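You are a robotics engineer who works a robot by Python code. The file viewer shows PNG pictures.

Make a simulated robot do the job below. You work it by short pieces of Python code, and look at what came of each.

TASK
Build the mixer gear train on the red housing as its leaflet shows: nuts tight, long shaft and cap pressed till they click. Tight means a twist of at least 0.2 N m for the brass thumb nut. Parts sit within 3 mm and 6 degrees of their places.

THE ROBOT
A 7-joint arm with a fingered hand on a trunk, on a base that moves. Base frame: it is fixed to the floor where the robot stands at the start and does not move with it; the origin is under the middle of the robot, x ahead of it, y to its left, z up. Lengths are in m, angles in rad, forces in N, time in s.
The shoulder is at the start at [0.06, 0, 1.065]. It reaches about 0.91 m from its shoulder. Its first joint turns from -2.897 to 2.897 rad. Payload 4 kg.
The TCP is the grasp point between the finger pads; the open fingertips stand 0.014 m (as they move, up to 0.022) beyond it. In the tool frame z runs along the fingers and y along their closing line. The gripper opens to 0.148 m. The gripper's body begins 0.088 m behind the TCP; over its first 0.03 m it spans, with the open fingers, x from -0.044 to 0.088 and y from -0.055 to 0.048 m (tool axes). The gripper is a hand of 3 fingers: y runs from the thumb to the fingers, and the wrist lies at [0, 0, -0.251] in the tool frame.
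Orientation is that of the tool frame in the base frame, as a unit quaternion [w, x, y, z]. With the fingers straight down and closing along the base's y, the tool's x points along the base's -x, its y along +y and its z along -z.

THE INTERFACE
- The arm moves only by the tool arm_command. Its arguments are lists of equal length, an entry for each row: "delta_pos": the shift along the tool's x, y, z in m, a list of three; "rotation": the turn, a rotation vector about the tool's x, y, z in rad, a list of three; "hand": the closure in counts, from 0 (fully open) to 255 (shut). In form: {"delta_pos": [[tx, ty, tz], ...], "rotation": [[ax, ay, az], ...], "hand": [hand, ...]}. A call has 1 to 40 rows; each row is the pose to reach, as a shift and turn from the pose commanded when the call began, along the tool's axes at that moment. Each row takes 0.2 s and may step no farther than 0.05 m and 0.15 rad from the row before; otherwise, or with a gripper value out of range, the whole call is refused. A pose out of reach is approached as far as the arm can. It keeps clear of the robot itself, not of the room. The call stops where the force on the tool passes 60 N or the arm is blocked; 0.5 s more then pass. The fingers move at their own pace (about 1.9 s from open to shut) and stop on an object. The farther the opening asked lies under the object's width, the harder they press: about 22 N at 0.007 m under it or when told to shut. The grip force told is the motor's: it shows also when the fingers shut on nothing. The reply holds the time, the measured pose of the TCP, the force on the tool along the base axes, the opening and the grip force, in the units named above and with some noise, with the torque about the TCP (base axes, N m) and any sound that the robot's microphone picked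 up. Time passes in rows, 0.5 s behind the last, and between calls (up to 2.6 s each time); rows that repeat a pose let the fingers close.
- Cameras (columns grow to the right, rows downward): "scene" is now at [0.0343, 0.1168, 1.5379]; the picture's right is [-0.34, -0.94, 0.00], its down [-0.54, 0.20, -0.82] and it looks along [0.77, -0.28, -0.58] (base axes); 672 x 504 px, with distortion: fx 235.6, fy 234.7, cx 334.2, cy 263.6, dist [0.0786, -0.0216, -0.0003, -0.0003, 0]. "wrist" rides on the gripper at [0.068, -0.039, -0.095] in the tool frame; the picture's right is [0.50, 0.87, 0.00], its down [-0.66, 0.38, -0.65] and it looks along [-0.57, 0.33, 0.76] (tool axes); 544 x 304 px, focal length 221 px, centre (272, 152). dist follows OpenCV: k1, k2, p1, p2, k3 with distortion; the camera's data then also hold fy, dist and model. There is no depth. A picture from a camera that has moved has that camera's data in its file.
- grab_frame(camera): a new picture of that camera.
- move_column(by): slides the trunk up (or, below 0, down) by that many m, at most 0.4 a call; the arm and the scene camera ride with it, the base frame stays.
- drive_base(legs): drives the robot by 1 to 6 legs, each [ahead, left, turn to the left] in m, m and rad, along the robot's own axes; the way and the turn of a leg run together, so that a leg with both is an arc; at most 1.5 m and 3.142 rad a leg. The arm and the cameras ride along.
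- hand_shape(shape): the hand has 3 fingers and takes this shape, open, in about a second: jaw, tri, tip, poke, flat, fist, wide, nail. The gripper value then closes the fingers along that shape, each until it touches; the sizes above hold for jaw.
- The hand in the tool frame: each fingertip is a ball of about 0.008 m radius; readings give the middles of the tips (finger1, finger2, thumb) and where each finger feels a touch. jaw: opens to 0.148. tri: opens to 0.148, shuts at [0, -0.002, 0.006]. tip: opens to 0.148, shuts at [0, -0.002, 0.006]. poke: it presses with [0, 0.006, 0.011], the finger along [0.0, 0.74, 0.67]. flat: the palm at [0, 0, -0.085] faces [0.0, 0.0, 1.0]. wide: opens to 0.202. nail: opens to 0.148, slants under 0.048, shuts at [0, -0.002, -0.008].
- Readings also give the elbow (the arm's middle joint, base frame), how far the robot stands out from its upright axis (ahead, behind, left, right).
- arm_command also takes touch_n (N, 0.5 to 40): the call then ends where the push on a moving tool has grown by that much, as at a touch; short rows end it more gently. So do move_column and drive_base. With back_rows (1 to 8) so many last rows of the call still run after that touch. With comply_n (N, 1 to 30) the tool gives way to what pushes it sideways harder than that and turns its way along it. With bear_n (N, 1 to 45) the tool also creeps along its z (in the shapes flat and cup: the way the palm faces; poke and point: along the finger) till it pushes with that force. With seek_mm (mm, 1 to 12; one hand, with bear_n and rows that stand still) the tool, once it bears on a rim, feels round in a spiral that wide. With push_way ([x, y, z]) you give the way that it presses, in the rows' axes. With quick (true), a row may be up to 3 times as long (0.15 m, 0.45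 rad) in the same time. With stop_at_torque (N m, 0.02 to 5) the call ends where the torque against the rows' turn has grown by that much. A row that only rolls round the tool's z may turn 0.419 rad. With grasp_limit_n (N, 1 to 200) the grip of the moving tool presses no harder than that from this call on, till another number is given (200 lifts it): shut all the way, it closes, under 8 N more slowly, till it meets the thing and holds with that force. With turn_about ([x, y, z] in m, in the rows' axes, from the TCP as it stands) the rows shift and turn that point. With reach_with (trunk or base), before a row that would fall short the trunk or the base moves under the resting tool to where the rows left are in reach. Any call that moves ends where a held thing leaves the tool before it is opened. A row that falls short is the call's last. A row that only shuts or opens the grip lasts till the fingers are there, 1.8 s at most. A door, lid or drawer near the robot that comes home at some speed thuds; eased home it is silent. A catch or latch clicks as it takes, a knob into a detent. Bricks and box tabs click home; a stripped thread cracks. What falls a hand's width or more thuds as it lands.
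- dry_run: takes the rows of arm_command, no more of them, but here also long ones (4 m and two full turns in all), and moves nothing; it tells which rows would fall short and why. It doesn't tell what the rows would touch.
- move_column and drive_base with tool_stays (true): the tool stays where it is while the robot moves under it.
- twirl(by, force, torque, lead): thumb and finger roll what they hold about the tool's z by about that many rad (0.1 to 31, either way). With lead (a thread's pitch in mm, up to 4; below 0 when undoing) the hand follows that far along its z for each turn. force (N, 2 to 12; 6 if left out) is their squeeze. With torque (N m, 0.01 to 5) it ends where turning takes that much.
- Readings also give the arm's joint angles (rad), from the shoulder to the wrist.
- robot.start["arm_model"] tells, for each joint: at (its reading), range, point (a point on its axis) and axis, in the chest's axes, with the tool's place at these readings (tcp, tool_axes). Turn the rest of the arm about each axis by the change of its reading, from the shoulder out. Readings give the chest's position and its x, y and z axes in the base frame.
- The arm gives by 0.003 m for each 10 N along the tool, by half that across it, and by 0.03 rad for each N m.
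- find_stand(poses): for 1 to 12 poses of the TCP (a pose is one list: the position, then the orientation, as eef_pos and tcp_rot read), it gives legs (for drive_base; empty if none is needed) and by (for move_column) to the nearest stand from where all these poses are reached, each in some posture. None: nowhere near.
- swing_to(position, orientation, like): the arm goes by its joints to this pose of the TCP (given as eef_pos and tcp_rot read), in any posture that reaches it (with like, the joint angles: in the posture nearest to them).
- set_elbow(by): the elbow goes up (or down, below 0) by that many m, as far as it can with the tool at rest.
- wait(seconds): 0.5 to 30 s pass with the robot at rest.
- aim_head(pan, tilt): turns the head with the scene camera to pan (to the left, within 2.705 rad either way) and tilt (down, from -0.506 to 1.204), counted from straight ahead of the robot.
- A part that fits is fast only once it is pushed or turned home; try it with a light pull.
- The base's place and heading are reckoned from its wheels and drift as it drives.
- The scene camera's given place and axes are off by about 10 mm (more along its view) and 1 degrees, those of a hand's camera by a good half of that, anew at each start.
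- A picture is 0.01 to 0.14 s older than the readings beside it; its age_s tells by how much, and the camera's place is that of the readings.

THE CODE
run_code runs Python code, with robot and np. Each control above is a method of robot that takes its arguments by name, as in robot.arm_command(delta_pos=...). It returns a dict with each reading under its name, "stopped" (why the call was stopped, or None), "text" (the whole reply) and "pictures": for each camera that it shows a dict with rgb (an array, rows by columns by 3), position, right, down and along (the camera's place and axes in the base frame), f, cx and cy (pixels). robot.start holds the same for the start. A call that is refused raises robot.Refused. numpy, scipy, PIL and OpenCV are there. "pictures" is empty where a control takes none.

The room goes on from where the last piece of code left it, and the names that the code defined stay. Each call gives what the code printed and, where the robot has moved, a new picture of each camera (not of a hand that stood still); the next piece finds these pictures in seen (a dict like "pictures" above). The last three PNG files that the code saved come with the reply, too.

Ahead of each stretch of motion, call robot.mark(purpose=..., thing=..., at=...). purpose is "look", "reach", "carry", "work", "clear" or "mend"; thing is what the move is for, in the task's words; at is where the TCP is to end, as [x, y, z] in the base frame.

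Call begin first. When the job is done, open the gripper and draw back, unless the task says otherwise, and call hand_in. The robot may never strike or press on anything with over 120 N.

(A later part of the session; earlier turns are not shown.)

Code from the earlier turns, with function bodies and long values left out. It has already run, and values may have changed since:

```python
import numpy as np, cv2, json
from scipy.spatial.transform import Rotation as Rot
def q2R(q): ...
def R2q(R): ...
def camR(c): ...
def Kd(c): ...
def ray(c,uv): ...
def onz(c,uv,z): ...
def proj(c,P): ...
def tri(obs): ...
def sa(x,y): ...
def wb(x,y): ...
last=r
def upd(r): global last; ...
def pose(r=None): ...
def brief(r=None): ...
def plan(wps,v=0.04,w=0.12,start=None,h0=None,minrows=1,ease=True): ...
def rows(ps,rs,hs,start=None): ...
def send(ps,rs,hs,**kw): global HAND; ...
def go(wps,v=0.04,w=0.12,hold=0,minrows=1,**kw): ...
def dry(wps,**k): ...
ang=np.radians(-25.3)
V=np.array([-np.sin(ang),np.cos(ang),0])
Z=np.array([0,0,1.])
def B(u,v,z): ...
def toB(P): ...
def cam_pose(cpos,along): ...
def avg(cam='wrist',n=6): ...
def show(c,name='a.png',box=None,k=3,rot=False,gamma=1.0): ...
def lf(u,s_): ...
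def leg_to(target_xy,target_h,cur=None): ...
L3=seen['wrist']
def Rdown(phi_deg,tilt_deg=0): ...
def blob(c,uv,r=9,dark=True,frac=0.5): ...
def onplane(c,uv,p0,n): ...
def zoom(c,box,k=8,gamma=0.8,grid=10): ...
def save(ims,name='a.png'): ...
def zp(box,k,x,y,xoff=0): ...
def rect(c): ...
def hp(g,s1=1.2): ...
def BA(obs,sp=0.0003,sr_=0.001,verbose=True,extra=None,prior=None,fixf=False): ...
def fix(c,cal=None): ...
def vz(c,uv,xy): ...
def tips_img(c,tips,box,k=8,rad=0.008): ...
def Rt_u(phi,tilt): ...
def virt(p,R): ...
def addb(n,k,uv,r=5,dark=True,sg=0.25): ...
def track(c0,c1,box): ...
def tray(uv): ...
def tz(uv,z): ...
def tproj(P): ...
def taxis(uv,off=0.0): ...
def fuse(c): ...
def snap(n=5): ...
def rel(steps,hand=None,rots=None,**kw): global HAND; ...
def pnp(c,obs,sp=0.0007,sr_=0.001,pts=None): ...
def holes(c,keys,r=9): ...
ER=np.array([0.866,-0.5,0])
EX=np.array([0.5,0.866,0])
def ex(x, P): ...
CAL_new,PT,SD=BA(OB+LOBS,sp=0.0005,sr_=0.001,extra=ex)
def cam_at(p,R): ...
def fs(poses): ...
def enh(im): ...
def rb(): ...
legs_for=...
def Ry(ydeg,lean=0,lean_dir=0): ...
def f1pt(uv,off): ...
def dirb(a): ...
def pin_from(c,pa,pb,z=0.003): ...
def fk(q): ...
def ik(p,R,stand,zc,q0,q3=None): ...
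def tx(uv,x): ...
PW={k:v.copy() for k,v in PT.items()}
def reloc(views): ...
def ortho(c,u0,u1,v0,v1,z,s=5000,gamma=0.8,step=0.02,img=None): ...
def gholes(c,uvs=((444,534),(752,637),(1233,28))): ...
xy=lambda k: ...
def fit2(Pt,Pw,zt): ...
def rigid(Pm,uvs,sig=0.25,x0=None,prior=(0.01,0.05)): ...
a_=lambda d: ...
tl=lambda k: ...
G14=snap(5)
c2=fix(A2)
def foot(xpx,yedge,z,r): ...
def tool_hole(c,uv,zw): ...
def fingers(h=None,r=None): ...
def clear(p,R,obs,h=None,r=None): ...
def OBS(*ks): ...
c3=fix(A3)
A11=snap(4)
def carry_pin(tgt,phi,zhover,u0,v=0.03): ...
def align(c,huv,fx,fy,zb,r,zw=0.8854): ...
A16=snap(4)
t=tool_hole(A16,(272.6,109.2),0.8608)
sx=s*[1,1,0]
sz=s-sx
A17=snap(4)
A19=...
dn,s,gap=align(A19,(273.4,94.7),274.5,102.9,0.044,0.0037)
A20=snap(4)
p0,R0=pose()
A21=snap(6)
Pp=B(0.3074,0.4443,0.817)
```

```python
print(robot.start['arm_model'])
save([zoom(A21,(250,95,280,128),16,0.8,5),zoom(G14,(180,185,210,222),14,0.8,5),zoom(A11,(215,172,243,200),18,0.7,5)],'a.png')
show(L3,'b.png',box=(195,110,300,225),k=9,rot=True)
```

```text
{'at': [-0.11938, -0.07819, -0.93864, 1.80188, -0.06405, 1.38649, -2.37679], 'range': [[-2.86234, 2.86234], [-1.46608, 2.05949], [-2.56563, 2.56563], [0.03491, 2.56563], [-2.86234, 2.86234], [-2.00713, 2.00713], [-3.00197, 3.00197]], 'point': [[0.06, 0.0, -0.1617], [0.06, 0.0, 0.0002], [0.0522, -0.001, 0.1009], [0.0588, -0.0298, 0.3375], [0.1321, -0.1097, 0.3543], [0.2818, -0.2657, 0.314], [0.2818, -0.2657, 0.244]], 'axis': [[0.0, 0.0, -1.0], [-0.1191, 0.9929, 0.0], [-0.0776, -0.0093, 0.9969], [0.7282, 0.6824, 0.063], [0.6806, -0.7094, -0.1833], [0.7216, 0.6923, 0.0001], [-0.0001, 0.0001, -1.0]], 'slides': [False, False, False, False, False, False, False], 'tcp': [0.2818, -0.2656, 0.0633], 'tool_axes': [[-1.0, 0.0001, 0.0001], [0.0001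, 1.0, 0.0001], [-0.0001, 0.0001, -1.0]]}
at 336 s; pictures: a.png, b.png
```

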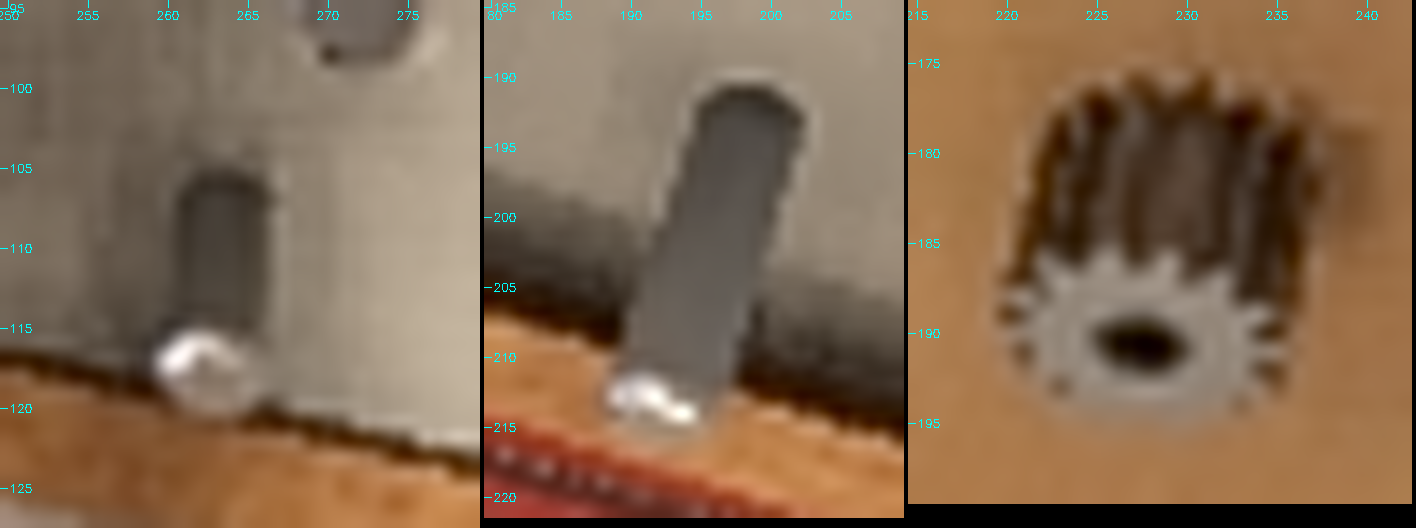

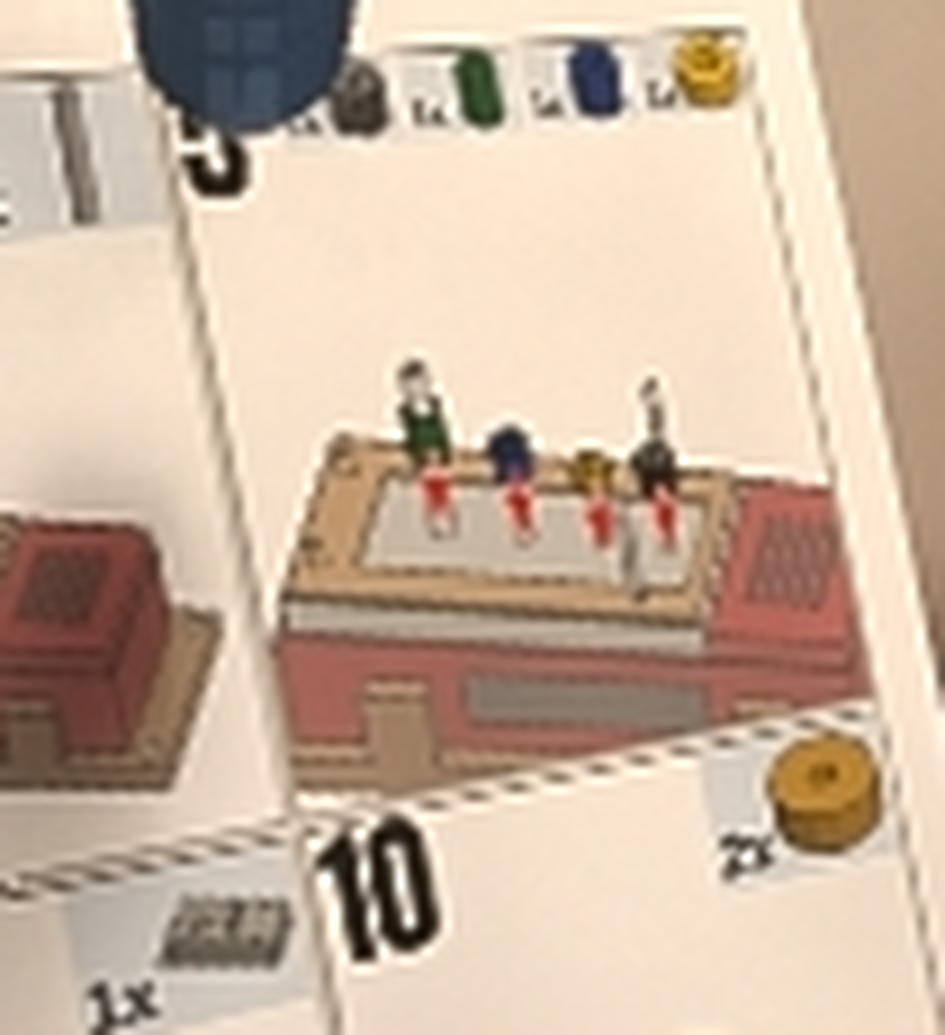

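```python
st=(*rb()[0],rb()[1]); zc=last['chest position'][2]; print(st,zc)
def armpts(q,st=st,zc=zc):
    Rc=Rot.from_euler('z',ang+np.radians(st[2])).as_matrix();pc=B(st[0],st[1],zc)
    return np.array([toB(pc+Rc@x) for x in fk(q)[2]])
q0=np.array(last['joint angles'])
for P in (Pp,B(0.238,0.433,0.83)):
  for q3 in (-0.3,0,0.3):
    q,e,el,wr=ik(P,Rdown(26),st,zc,q0,q3); A=armpts(q)
    seg=np.vstack([np.linspace(A[3],A[4],10),np.linspace(A[4],A[5],30)])
    d=np.hypot(seg[:,1]-0.338,seg[:,2]-1.066); print(q.round(2),round(e,3),el,wr,d.min().round(3))
print(toB(PT['ltr']))
cP=fix(A11);cQ=fix(A16)
save(zoom(A16,(205,182,233,210),18,0.7,5),'a.png')
```

```text
(np.float64(-0.272105316783323), np.float64(0.16615037339183877), np.float64(-1.4571290326094457)) 1.1204
[-0.68  1.11 -0.29  1.16  0.33  0.91 -1.19] 0.0 [0.0469 0.3486 1.2378] [0.3074 0.4442 1.0677] 0.099
[-0.52  1.09 -0.    1.16  0.    0.89 -1.01] 0.0 [0.0657 0.3145 1.243 ] [0.3074 0.4442 1.0677] 0.093
[-0.36  1.11  0.29  1.16 -0.33  0.91 -0.83] 0.0 [0.0838 0.2801 1.238 ] [0.3074 0.4442 1.0677] 0.084
[-0.76  0.92 -0.29  1.54  0.35  0.74 -1.21] 0.0 [0.0089 0.3509 1.2969] [0.238  0.4329 1.0807] 0.096
[-0.56  0.9  -0.    1.54  0.    0.71 -0.97] 0.0 [0.033  0.3113 1.3024] [0.238  0.4329 1.0807] 0.093
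[-0.37  0.92  0.29  1.54 -0.34  0.74 -0.72] 0.0 [0.0565 0.2712 1.2971] [0.238  0.4329 1.0807] 0.088
[0.4141 0.3326 1.0651]
at 336 s; pictures: a.png
```

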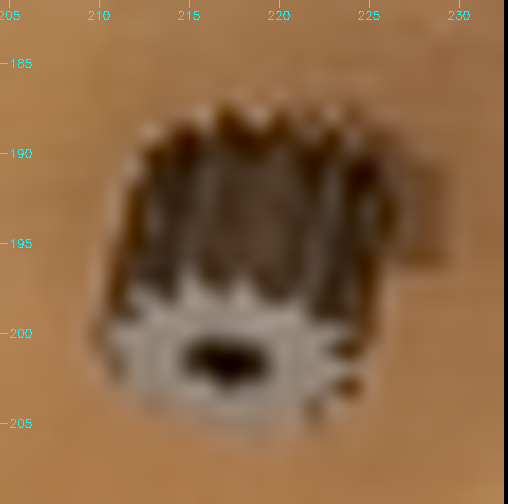

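```python
P,e=tri([(cP,(227.4,190.7)),(cQ,(217.2,201.6)),(c2,(217.2,186.8)),(c3,(206.4,227.3))]);print(toB(P),e)
robot.mark(purpose='reach',thing='grey pinion',at=Pp.tolist())
go([(B(0.375,0.11,1.02),Rdown(16),165),(B(0.345,0.19,1.09),Rdown(20),170),(B(0.315,0.32,1.125),Rdown(24),175),(B(0.307,0.42,1.11),Rdown(26),175),(Pp+Z*0.2-V*0.005,Rdown(26),175),(Pp+Z*0.035-V*0.001,Rdown(26),180)],v=0.04)
A22=snap(5); print(toB(last['elbow']),last['joint angles'])
save(zoom(A22,(235,70,315,160),10,0.7),'b.png')
```

```text
[0.3074 0.4428 0.8166] [0.0006, 0.0001, 0.001, 0.0005]
t 339.7 pos [0.8009, -0.0407, 0.8519] F [-0.8, -0.1, -1.1] T [0.0, 0.01, 0.01] w 0.0441 gf 0.0 stop None
   | joints allow a turn about the tool's z of: [4.538, -2.443]
[0.0608 0.3092 1.2593] [-0.525, 1.047, -0.01, 1.134, 0.014, 0.965, -1.011]
at 340 s; pictures: scene, wrist, b.png
```

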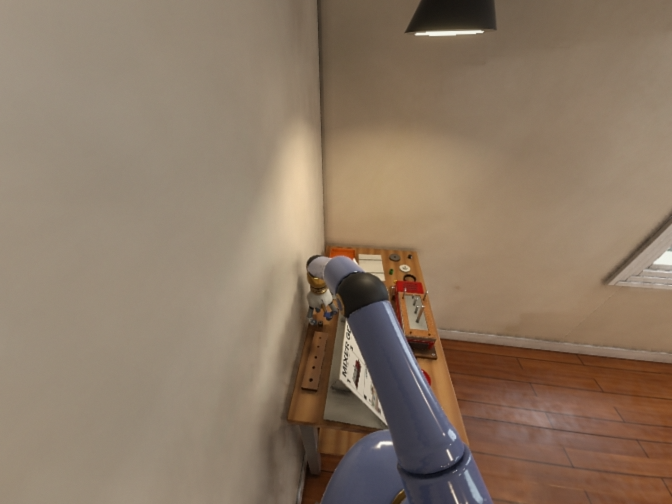

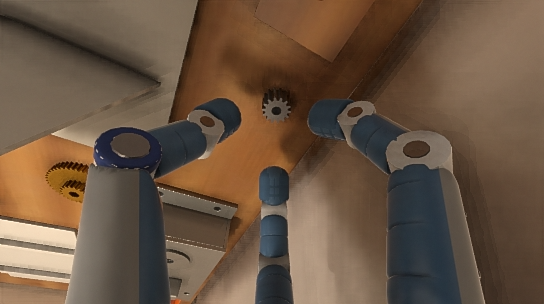

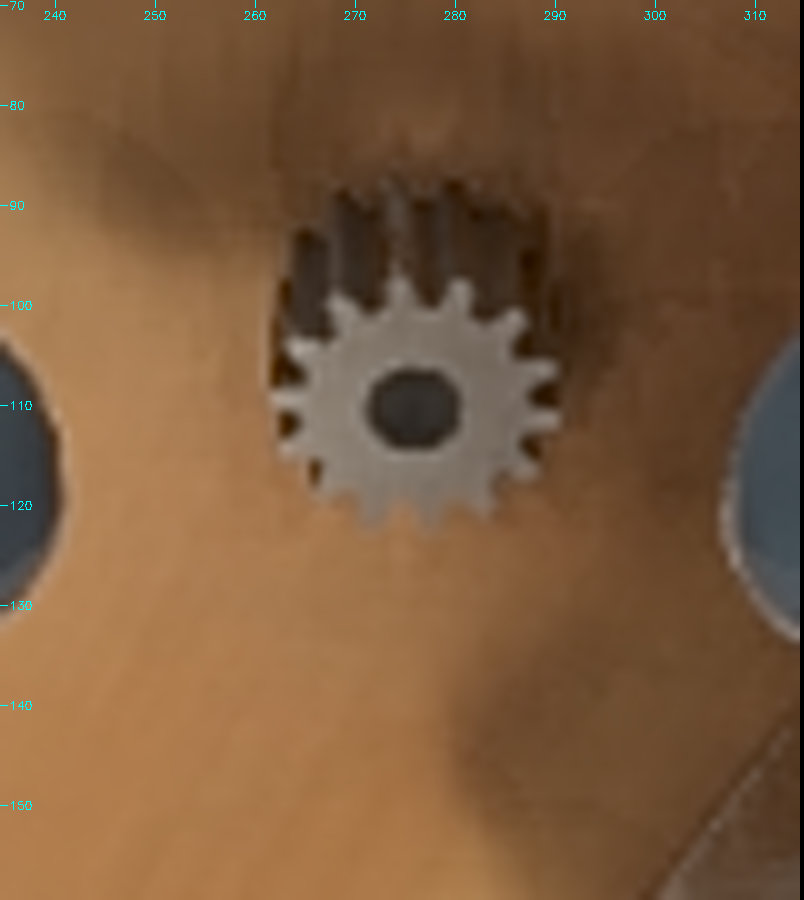

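```python
c=fix(A22); q=blob(A22,(275.8,110.4),8); print(q)
P,e=tri([(cP,(227.4,190.7)),(cQ,(217.2,201.6)),(c2,(217.2,186.8)),(c3,(206.4,227.3)),(c,q[0]),(c,q[0])]);print(toB(P),e)
t=tool_hole(A22,q[0],P[2]);print(t)
a=tz((274.6,97.0),t[2]);print('tip radius',np.linalg.norm(a-t),np.linalg.norm(tz((261.7,109.4),t[2])-t), 'bore',np.linalg.norm(tz((271,110.4),t[2])-tz((280.6,110.4),t[2])))
for h in (0.013,0.014,0.015,0.016,0.017,0.018): print(h,tproj(a+[0,0,h]))
```

```text
(array([275.973 , 110.4225]), array([8.1997, 9.4732]))
[0.3082 0.4428 0.816 ] [0.0004, 0.0002, 0.0012, 0.0004, 0.0003, 0.0003]
[ 0.0025 -0.0003  0.0354]
tip radius 0.01000064267867321 0.009711805226767827 bore 0.006524891422856905
0.013 [[274.4202  88.2225]]
0.014 [[274.4073  87.5936]]
0.015 [[274.3945  86.9708]]
0.016 [[274.3819  86.354 ]]
0.017 [[274.3694  85.7432]]
0.018 [[274.357   85.1383]]
at 340 s; pictures: none, as the robot has not moved
```

```python
dn=A22['tR'].T@-Z
s=t+dn*0.005-[0,0,0.005]; sx=s*[1,1,0]; sz=s-sx
rel([sx*0.6+sz*0.25,sx+sz*0.6,sx+sz*0.87,s,s,s,s],hand=[182,186,190,195,215,245,255],grasp_limit_n=6)
print(last['fingertips'])
A23=snap(4)
robot.mark(purpose='carry',thing='grey pinion',at=(PT['mot_top']).tolist())
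rel([-dn*d for d in (0.004,0.012,0.024,0.04)])
A24=snap(4);print(last['fingertips'])
save([zoom(c_,(235,100,315,180),10,0.7) for c_ in (A23,A24)],'a.png')
```

```text
t 342.9 pos [0.7978, -0.0375, 0.8179] F [-0.1, -0.1, 0.0] T [0.0, 0.02, 0.0] w 0.0135 gf 6.0 stop None
   | mean force: [0.05, -0.05, 0.28]
   | touch: [[0.0066, 0.0051, 0.0052], [-0.0065, 0.0048, 0.005], [0.0, -0.0065, 0.0051]]
   | joints allow a turn about the tool's z of: [4.538, -2.443]
[[0.0114, 0.0072, 0.0043], [-0.0116, 0.0064, 0.0043], [0.0002, -0.0131, 0.0053]]
t 344.2 pos [0.7971, -0.0392, 0.858] F [-0.3, -0.8, 0.1] T [0.04, 0.03, -0.03] w 0.013 gf 5.6 stop None
   | touch: [[0.0072, 0.006, 0.0054], [-0.007, 0.005, 0.0045], [0.0002, -0.0063, 0.0049]]
   | joints allow a turn about the tool's z of: [4.538, -2.443]
[[0.0114, 0.0072, 0.0043], [-0.0116, 0.0064, 0.0043], [0.0002, -0.0131, 0.0053]]
at 344 s; pictures: scene, wrist, a.png
```

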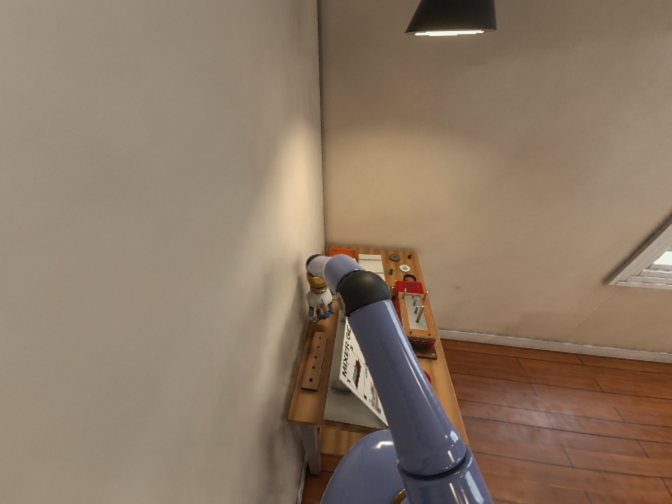

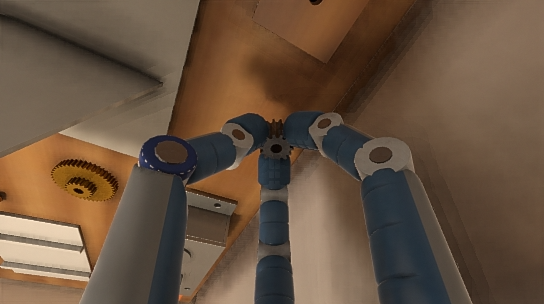

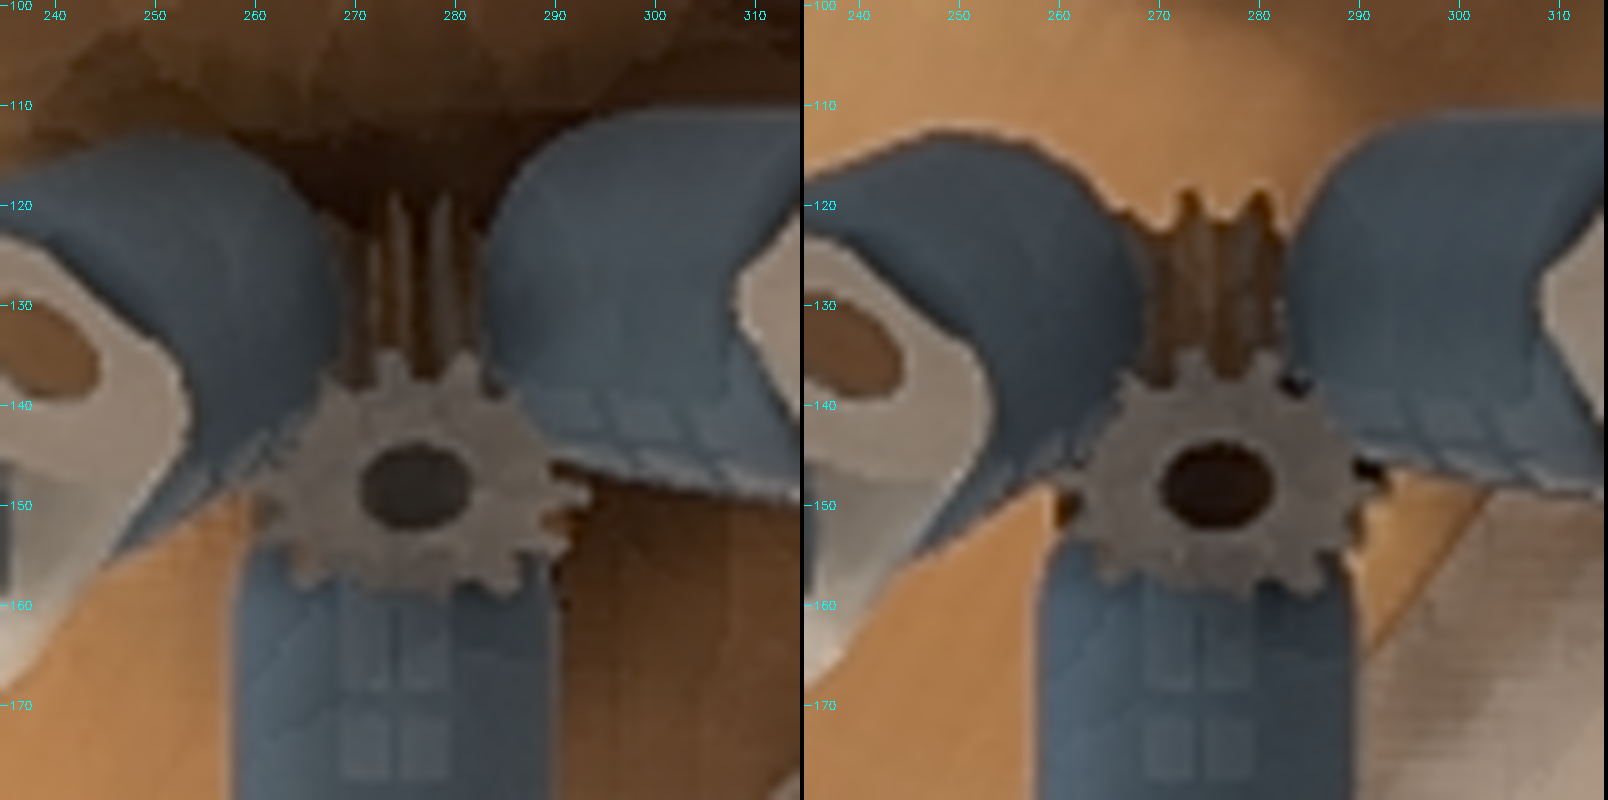

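```python
for z in (0.0,0.001,0.002): print(tz((275.8,148.2),z))
for phi in (-10,-5,0,5,10,45,50,60):
    print(phi,[(z,r,list(clear(PT['mot_top']*[1,1,0]+Z*z,Rdown(phi),OBS('R','sF','sB'),r=r).values())) for z in (0.902,0.912) for r in (0.0135,0.021)])
print(toB(PT['mot_top']),toB(PT['studF_top']),toB(PT['studB_top']))
```

```text
[-0.001   0.0011  0.    ]
[-0.0017  0.0016  0.001 ]
[-0.0024  0.002   0.002 ]
-10 [(0.902, 0.0135, [12.0, 8.3, -6.2]), (0.902, 0.021, [13.2, 8.3, -6.2]), (0.912, 0.0135, [12.1, 8.3, -6.2]), (0.912, 0.021, [13.2, 8.3, -6.2])]
-5 [(0.902, 0.0135, [14.2, 5.3, -2.9]), (0.902, 0.021, [15.0, 5.3, -2.9]), (0.912, 0.0135, [14.2, 5.3, -2.9]), (0.912, 0.021, [15.0, 5.3, -2.9])]
0 [(0.902, 0.0135, [16.3, 2.1, 0.5]), (0.902, 0.021, [16.9, 2.1, 0.4]), (0.912, 0.0135, [16.3, 2.1, 0.5]), (0.912, 0.021, [16.9, 2.1, 0.4])]
5 [(0.902, 0.0135, [14.4, -1.2, 3.6]), (0.902, 0.021, [15.2, -1.2, 3.7]), (0.912, 0.0135, [14.4, -1.2, 3.6]), (0.912, 0.021, [15.2, -1.2, 3.7])]
10 [(0.902, 0.0135, [12.2, -4.6, 6.7]), (0.902, 0.021, [13.4, -4.6, 6.7]), (0.912, 0.0135, [12.3, -4.6, 6.7]), (0.912, 0.021, [13.4, -4.6, 6.7])]
45 [(0.902, 0.0135, [-4.7, 3.5, 20.3]), (0.902, 0.021, [-4.8, 3.6, 21.5]), (0.912, 0.0135, [-2.4, 3.5, 20.3]), (0.912, 0.021, [-4.4, 3.6, 21.5])]
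50 [(0.902, 0.0135, [-7.5, 6.7, 18.1]), (0.902, 0.021, [-7.5, 6.7, 18.9]), (0.912, 0.0135, [-3.9, 6.7, 18.1]), (0.912, 0.021, [-6.7, 6.7, 18.9])]
60 [(0.902, 0.0135, [-9.5, 12.5, 13.4]), (0.902, 0.021, [-9.5, 12.5, 13.4]), (0.912, 0.0135, [-5.3, 12.5, 13.4]), (0.912, 0.021, [-8.0, 12.5, 13.4])]
[0.415  0.0916 0.9039] [0.409  0.0521 0.9435] [0.4076 0.1304 0.9442]
at 344 s; pictures: none, as the robot has not moved
```

```python
Ph=PT['mot_top']*[1,1,0]+Z*0.945
wps=[(B(0.307,0.438,1.02),None,None),(B(0.31,0.42,1.11),Rdown(25),None),(B(0.335,0.325,1.125),Rdown(18),None),(B(0.39,0.16,1.07),Rdown(5),None),(Ph+Z*0.055,Rdown(1),None),(Ph,Rdown(1),None)]
d=dry(wps)
if 'every row is in reach' in d['text']:
    go(wps,v=0.032,w=0.1)
    A25=snap(6); save(zoom(A25,(235,70,315,170),10,0.7),'b.png');show(A25,'a.png',k=3);print(last['fingertips'],toB(pose()[0]))
```

```text
every row is in reach
fingertips at the last pose, as now bent (base frame): [[0.744, -0.388, 0.94], [0.758, -0.407, 0.94], [0.735, -0.409, 0.94]]
t 349.2 pos [0.7449, -0.4007, 0.944] F [0.4, -0.6, 0.3] T [0.0, 0.02, 0.0] w 0.0129 gf 5.5 stop None
   | touch: [[0.0073, 0.0052, 0.0049], [-0.0074, 0.0048, 0.0053], [-0.0007, -0.0074, 0.0044]]
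   | joints allow a turn about the tool's z of: [4.538, -1.92]
[[0.0114, 0.0072, 0.0043], [-0.0116, 0.0064, 0.0043], [0.0002, -0.0131, 0.0053]] [0.4138 0.0931 0.944 ]
at 349 s; pictures: scene, wrist, b.png, a.png
```

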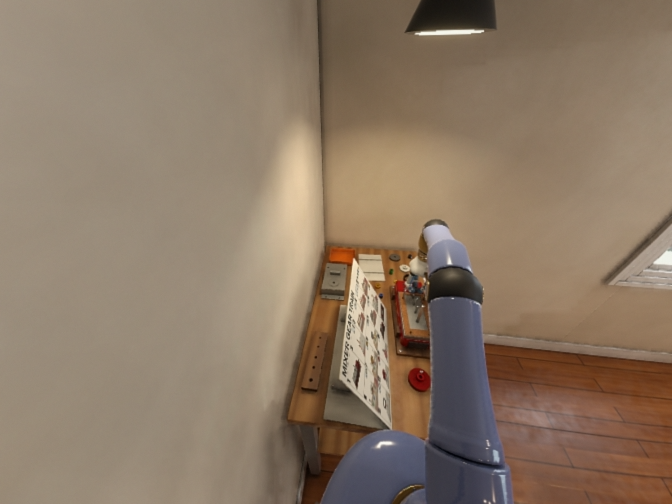

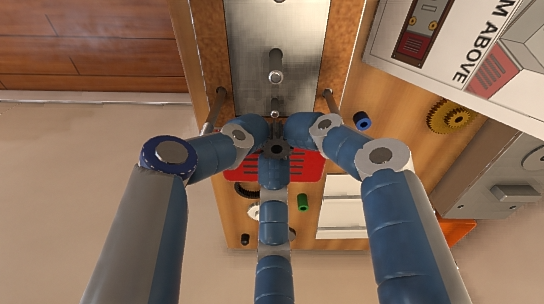

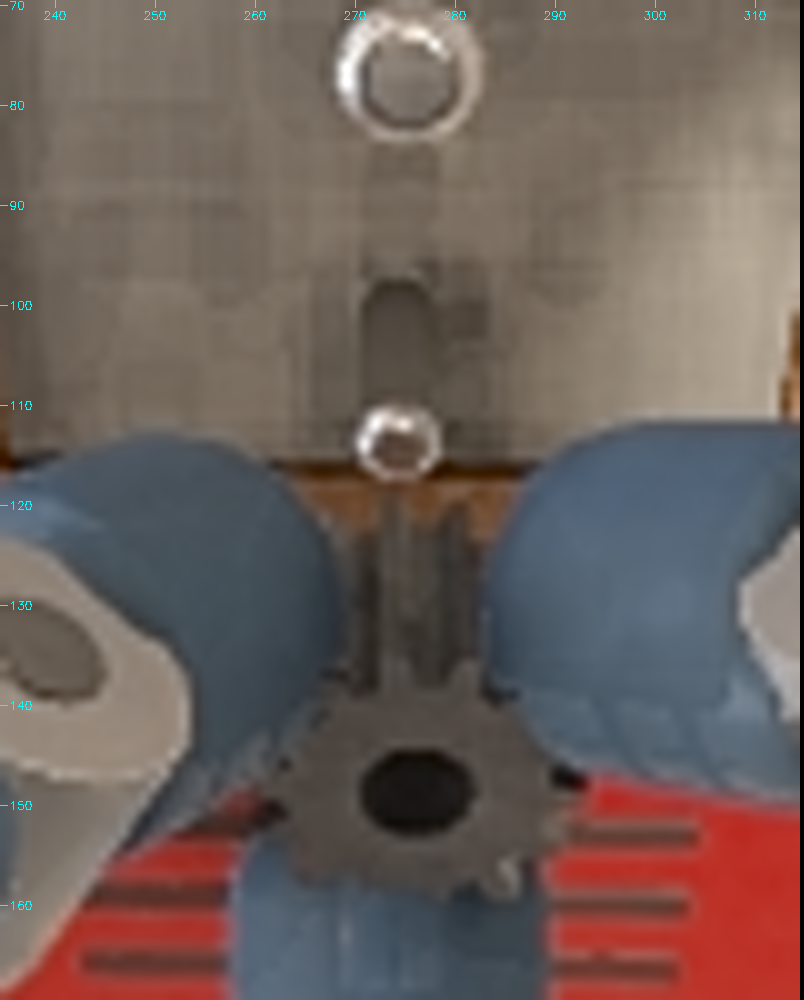

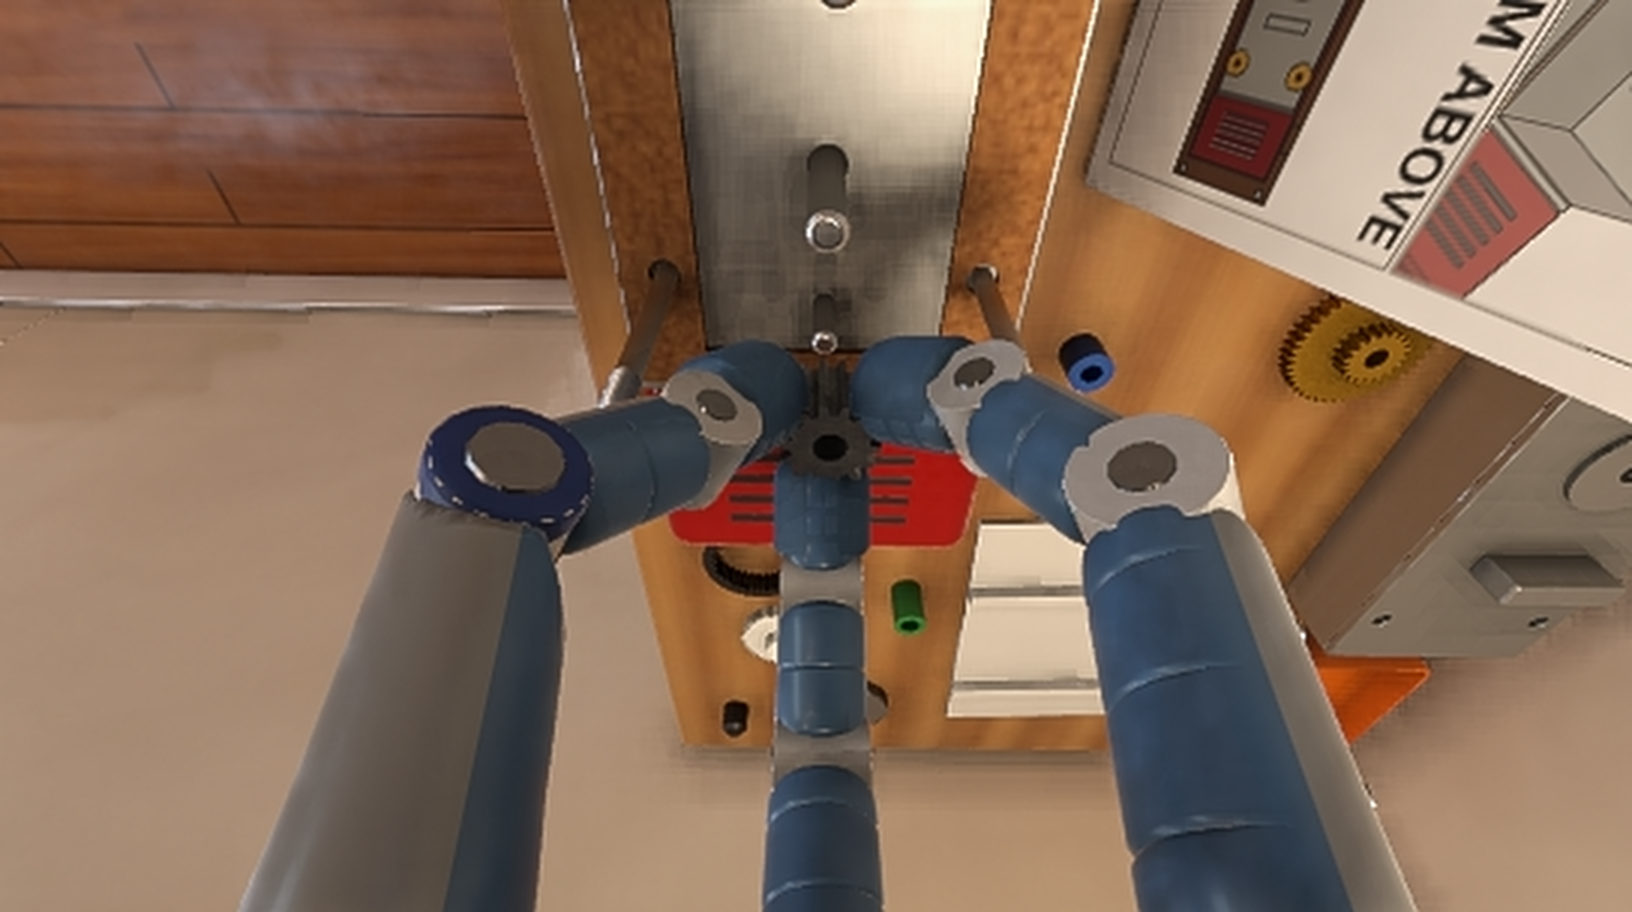

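```python
dn=A25['tR'].T@-Z; print(dn)
mb=tool_hole(A25,(274.2,97.4),0.8854)-ER*0.003; mt=tool_hole(A25,(274.3,114.1),0.9039); print(mb,mt,mb-dn*(mb[2]-mt[2]))
print(blob(A25,(276.1,148.6),9), blob(A24,(275.8,148.2),9),blob(A23,(275.8,148.2),9),blob(A22,(275.8,110.4),8))
for z in (-0.002,-0.001,0,0.001):
    b=tz((276.1,148.7),z); bb=foot(275.8,119.8,z+0.0148,0.0099); print(z,b,bb,'ER/EX',b@ER*1e3,b@EX*1e3,bb@ER*1e3,bb@EX*1e3)
print('shaft ER/EX',mt@ER*1e3,mt@EX*1e3)
```

```text
[0.0032 0.0013 1.    ]
[-0.0026  0.0015  0.0587] [-0.003   0.0017  0.0402] [-0.0026  0.0015  0.0402]
(array([276.1608, 148.7556]), array([ 8.6847, 11.1968])) (array([275.8339, 148.1591]), array([ 8.8045, 11.1544])) (array([276.0549, 148.3029]), array([ 8.7487, 11.1138])) (array([275.973 , 110.4225]), array([8.1997, 9.4732]))
-0.002 [ 0.0002  0.0006 -0.002 ] [-0.0002  0.0006  0.0128] ER/EX -0.11782862819294189 0.5948525942448286 -0.5224466550004921 0.4248826351325827
-0.001 [-0.0005  0.001  -0.001 ] [-0.0008  0.001   0.0138] ER/EX -0.9631030159053149 0.6286066738549234 -1.1660993604455911 0.45250211860128425
0 [-0.0012  0.0015  0.    ] [-0.0013  0.0013  0.0148] ER/EX -1.8083774036176639 0.6623607534650323 -1.8097520658906927 0.48012160206997634
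0.001 [-0.002   0.0019  0.001 ] [-0.0019  0.0017  0.0158] ER/EX -2.653651791330028 0.6961148330751402 -2.4534047713357974 0.5077410855386745
shaft ER/EX -3.4831278119663525 0.008204752154440047
at 349 s; pictures: none, as the robot has not moved
```

```python
s=-ER*0.001-EX*0.0005; gap=0.0244
rel([s*0.7+dn*0.006,s+dn*0.013,s+dn*(gap-0.005)]+[s+dn*(gap+d) for d in (-0.002,-0.0005,0.001,0.0025,0.004,0.006,0.008,0.010)],touch_n=2)
A26=snap(5); save(zoom(A26,(235,90,315,170),10,0.7),'b.png');show(A26,'a.png',k=3);print(last['fingertips'],toB(pose()[0]))
```

```text
t 352.2 pos [0.7452, -0.4029, 0.9107] F [-0.4, -0.1, -0.2] T [-0.03, 0.02, -0.04] w 0.0118 gf 5.7 stop None
   | touch: [[0.0076, 0.0053, 0.005], [-0.0069, 0.0056, 0.0065], [0.0003, -0.0071, 0.0061]]
   | joints allow a turn about the tool's z of: [4.538, -1.92]
[[0.0114, 0.0072, 0.0043], [-0.0125, 0.0054, 0.0057], [-0.0003, -0.0127, 0.0057]] [0.415  0.0912 0.9107]
at 352 s; pictures: scene, wrist, b.png, a.png
```

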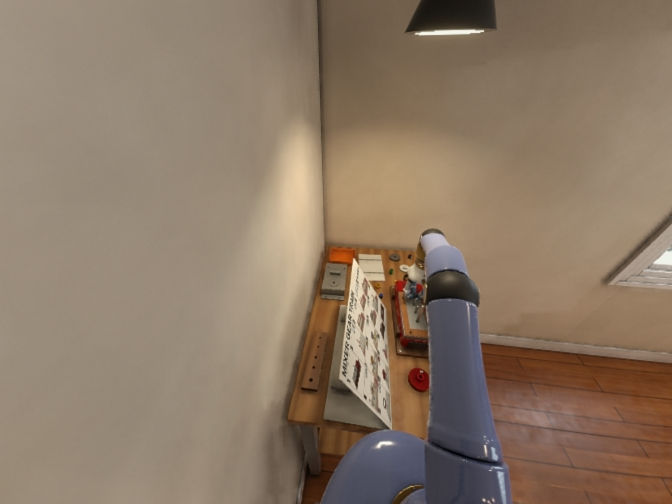

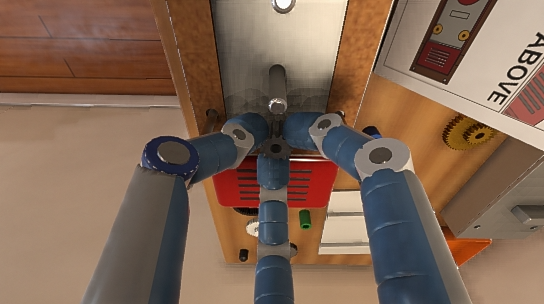

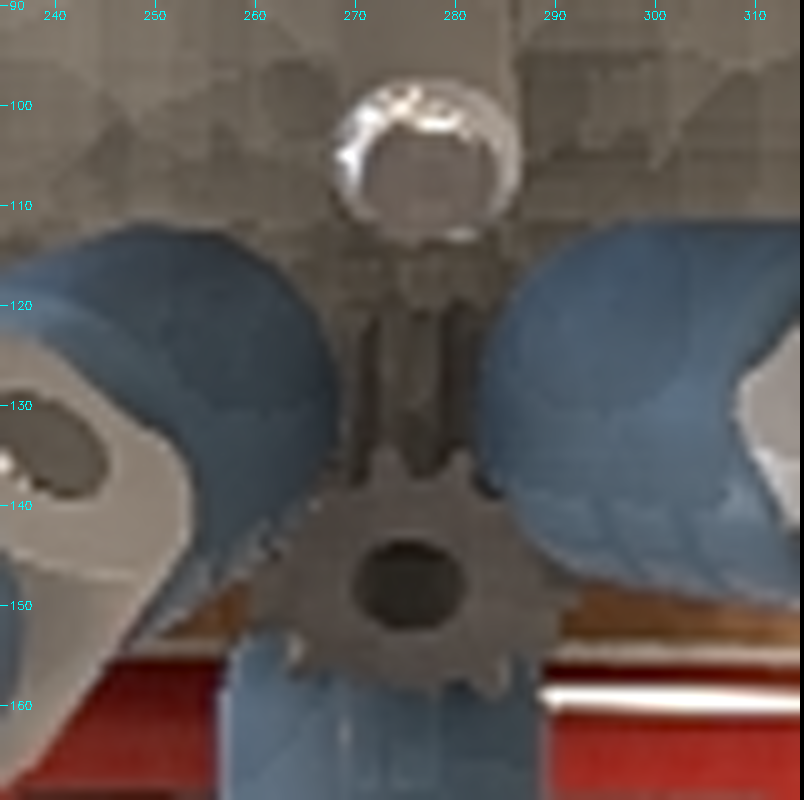

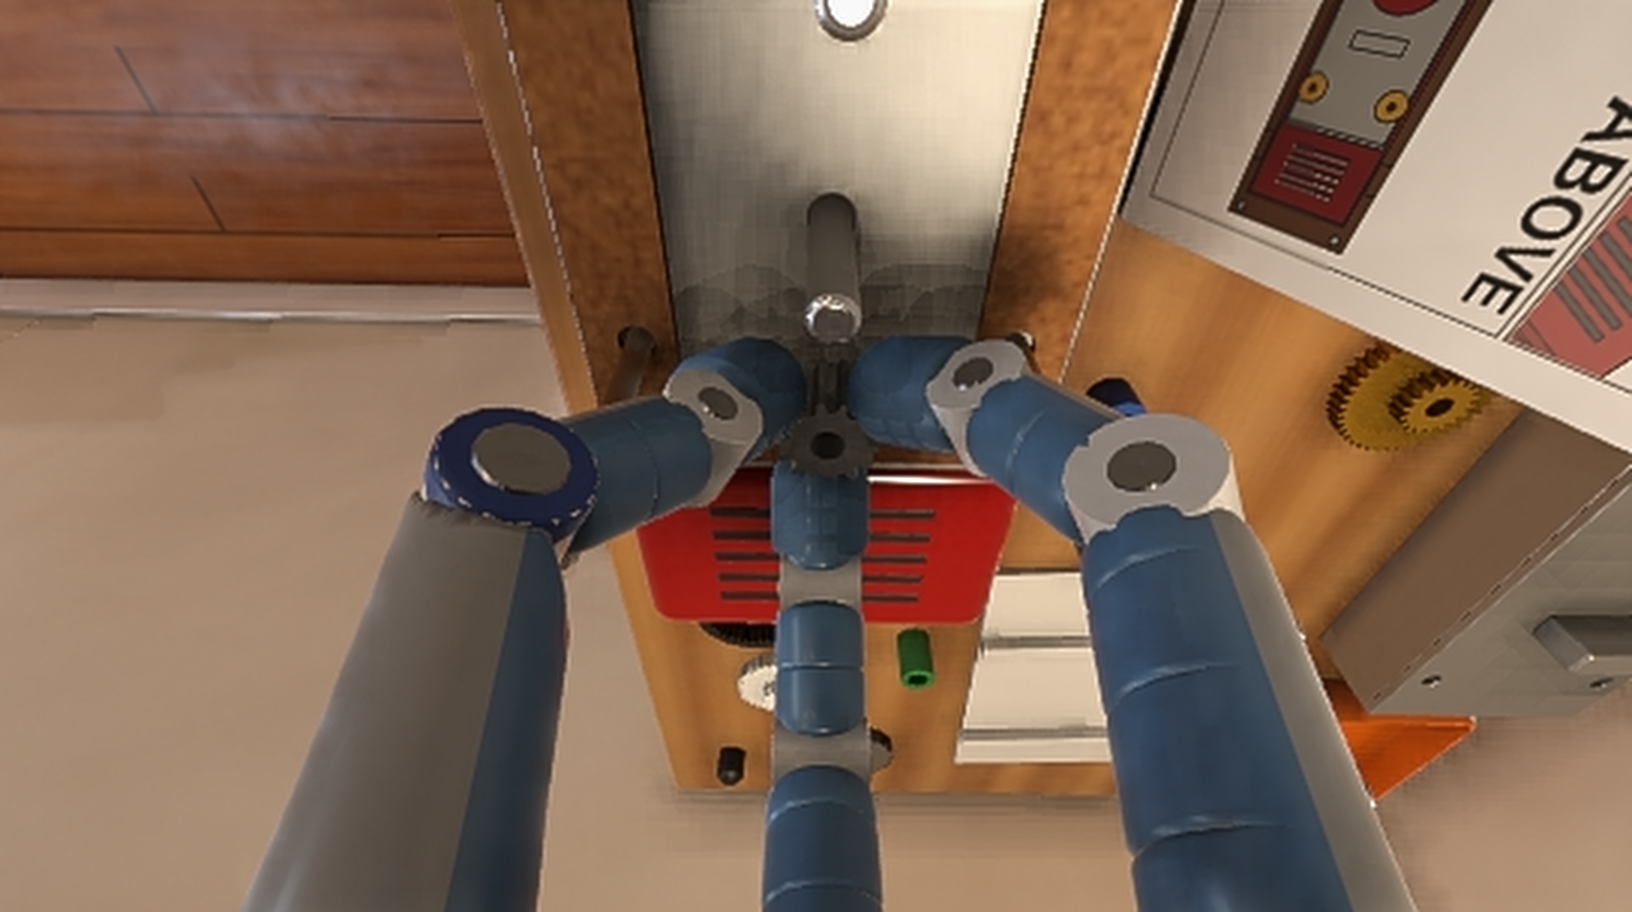

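```python
rel([dn*d for d in (0.003,0.006,0.008,0.0095,0.011)],touch_n=2)
print(toB(pose()[0]))
p0=pose()[0]
robot.mark(purpose='clear',thing='grey pinion',at=(p0+Z*0.09).tolist())
rel([dn*0,dn*0,-dn*0.006,-dn*0.025,-dn*0.055,-dn*0.085],hand=[228,212,208,208,200,185])
A27=snap(5); save(zoom(A27,(235,20,315,130),9,0.7),'b.png')
```

```text
t 353.8 pos [0.7456, -0.4025, 0.9024] F [-0.9, 0.4, 0.4] T [0.0, 0.03, 0.03] w 0.0117 gf 5.8 stop stopped in row 5: the force on the tool changed by as much as was asked; the commanded pose now lies on the row's line, as far along as the tool got
   | touch: [[0.0064, 0.0046, 0.0053], [-0.0068, 0.0061, 0.007], [-0.0007, -0.0068, 0.0054]]
   | joints allow a turn about the tool's z of: [4.538, -1.92]
   | stopped in row 5: the force on the tool changed by as much as was asked; the commanded pose now lies on the row's line, as far along as the tool got
[0.4152 0.0917 0.9024]
t 356.1 pos [0.7452, -0.4027, 0.9871] F [-1.1, 0.0, 0.2] T [0.01, 0.04, 0.0] w 0.0402 gf 0.0 stop None
   | joints allow a turn about the tool's z of: [4.363, -1.92]
at 356 s; pictures: scene, wrist, b.png
```

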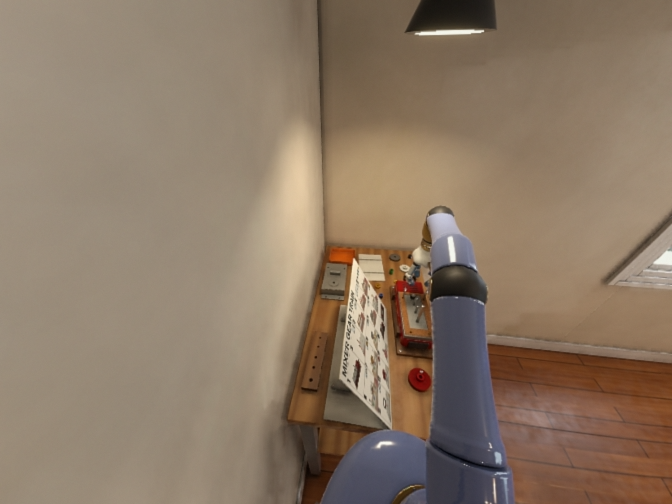

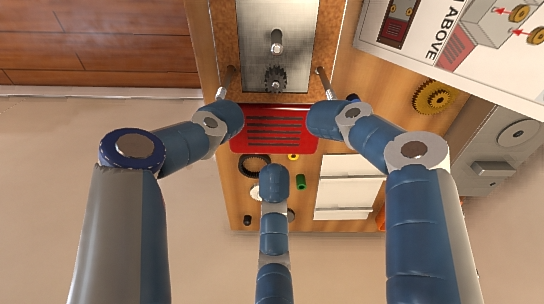

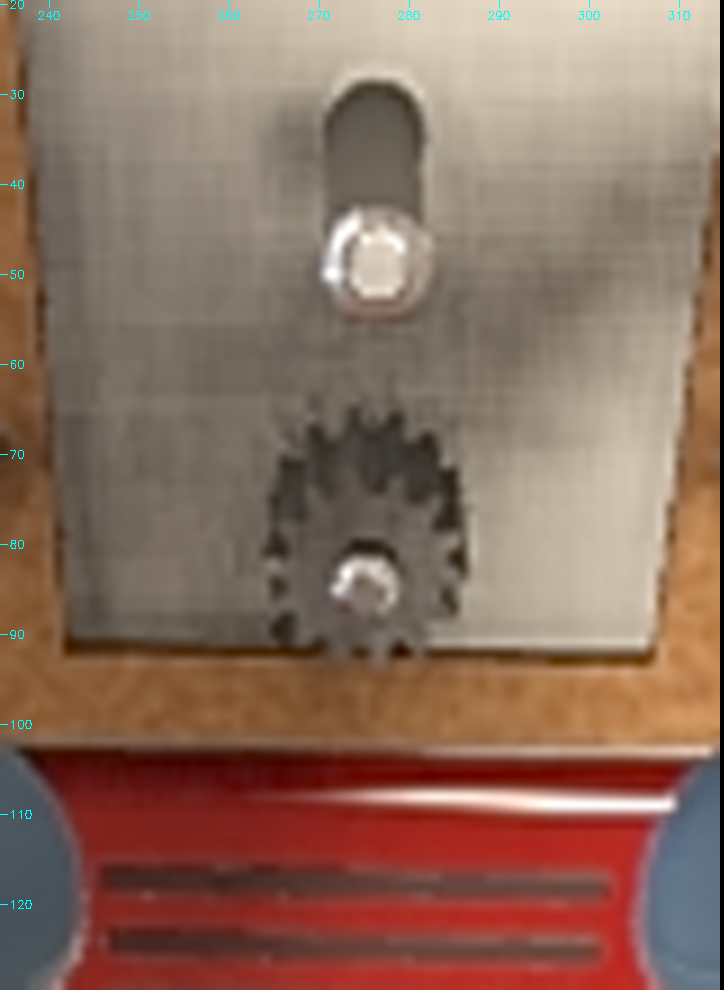

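```python
robot.mark(purpose='reach',thing='green spacer',at=B(0.638,0.156,0.826).tolist())
go([(B(0.38,0.07,1.02),Rdown(0),180),(B(0.143,-0.035,1.03),Rdown(-1.5),175)],v=0.045)
L=legs_for([(-0.37,0.08,0),(-0.37,-0.15,0),(-0.20,-0.36,0),(0.06,-0.40,0),(0.36,-0.38,90)])
brief(upd(robot.drive_base(legs=L))); print(rb(),toB(pose()[0]))
if not last['stopped']:
    brief(upd(robot.drive_base(legs=legs_for([(0.45,-0.284,90)])))); print(rb(),toB(pose()[0]))
```

```text
t 358.3 pos [0.4477, -0.4001, 1.0313] F [0.1, 0.1, 0.5] T [0.01, -0.02, 0.01] w 0.0453 gf 0.1 stop None
   | joints allow a turn about the tool's z of: [5.411, -1.571]
t 368.8 pos [0.8344, -0.5028, 1.0315] F [-0.5, -0.3, -0.4] T [-0.03, 0.02, 0.02] w 0.0453 gf 0.1 stop None
   | cut short: leg 5
(array([ 0.3591, -0.3884]), np.float64(90.84637176296617)) [0.5384 0.039  1.0315]
t 370.5 pos [0.9678, -0.451, 1.0321] F [0.6, -0.3, -0.6] T [0.0, 0.02, -0.01] w 0.0453 gf 0.0 stop None
(array([ 0.45  , -0.2824]), np.float64(89.81504773173069)) [0.6368 0.1429 1.0321]
at 370 s; pictures: scene, wrist
```

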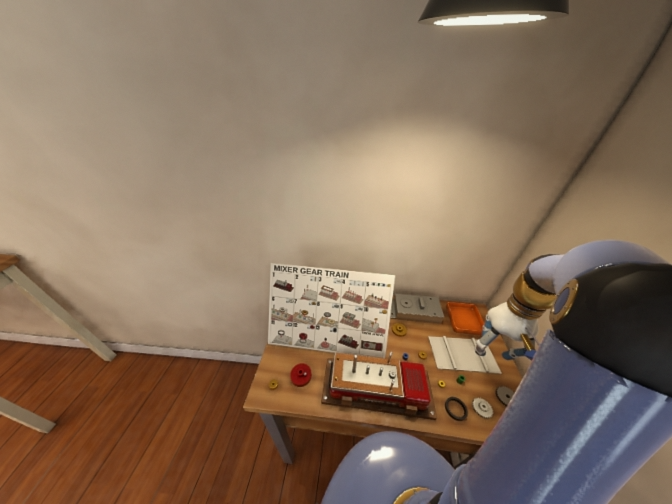

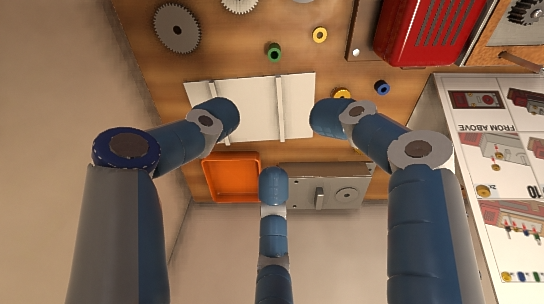

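```python
B1=snap(6); show(B1,'a.png',k=3)
C0=PW['sL']*[1,1,0]
def unB(P,x=(-0.0036,0.0028,0.019)): return (P-C0-[x[0],x[1],0])@Rot.from_euler('z',x[2]).as_matrix()+C0
for k,P in dict(green=B(0.6376,0.156,0.8266),yellow=B(0.5775,0.135,0.8089),blue=B(0.4713,0.2061,0.816),nut2=B(0.5317,0.2207,0.8154),ring=B(0.6047,0.0716,0.8128),gray=B(0.7629,0.1295,0.8104)).items():
    if k in PW: print(k,toB(PW[k]),toB(unB(P)))
    PW[k]=unB(P); print(k,proj(fix(B1),PW[k]))
print(proj(fix(B1),PW['mot_top']),proj(fix(B1),PW['cvb']))
```

```text
green [[268.8451  48.5579]]
yellow [[315.9219  28.4209]]
blue [0.4823 0.202  0.8154] [0.4779 0.2018 0.816 ]
blue [[380.5576  85.4046]]
nut2 [0.5387 0.2146 0.8153] [0.5385 0.2153 0.8154]
nut2 [[337.7021  93.3766]]
ring [[300.6704 -36.9259]]
gray [0.7658 0.1186 0.8098] [0.768  0.1197 0.8104]
gray [[169.535   19.5223]]
[[535.2053   7.3627]] [[340.0715 192.8046]]
at 370 s; pictures: a.png
```

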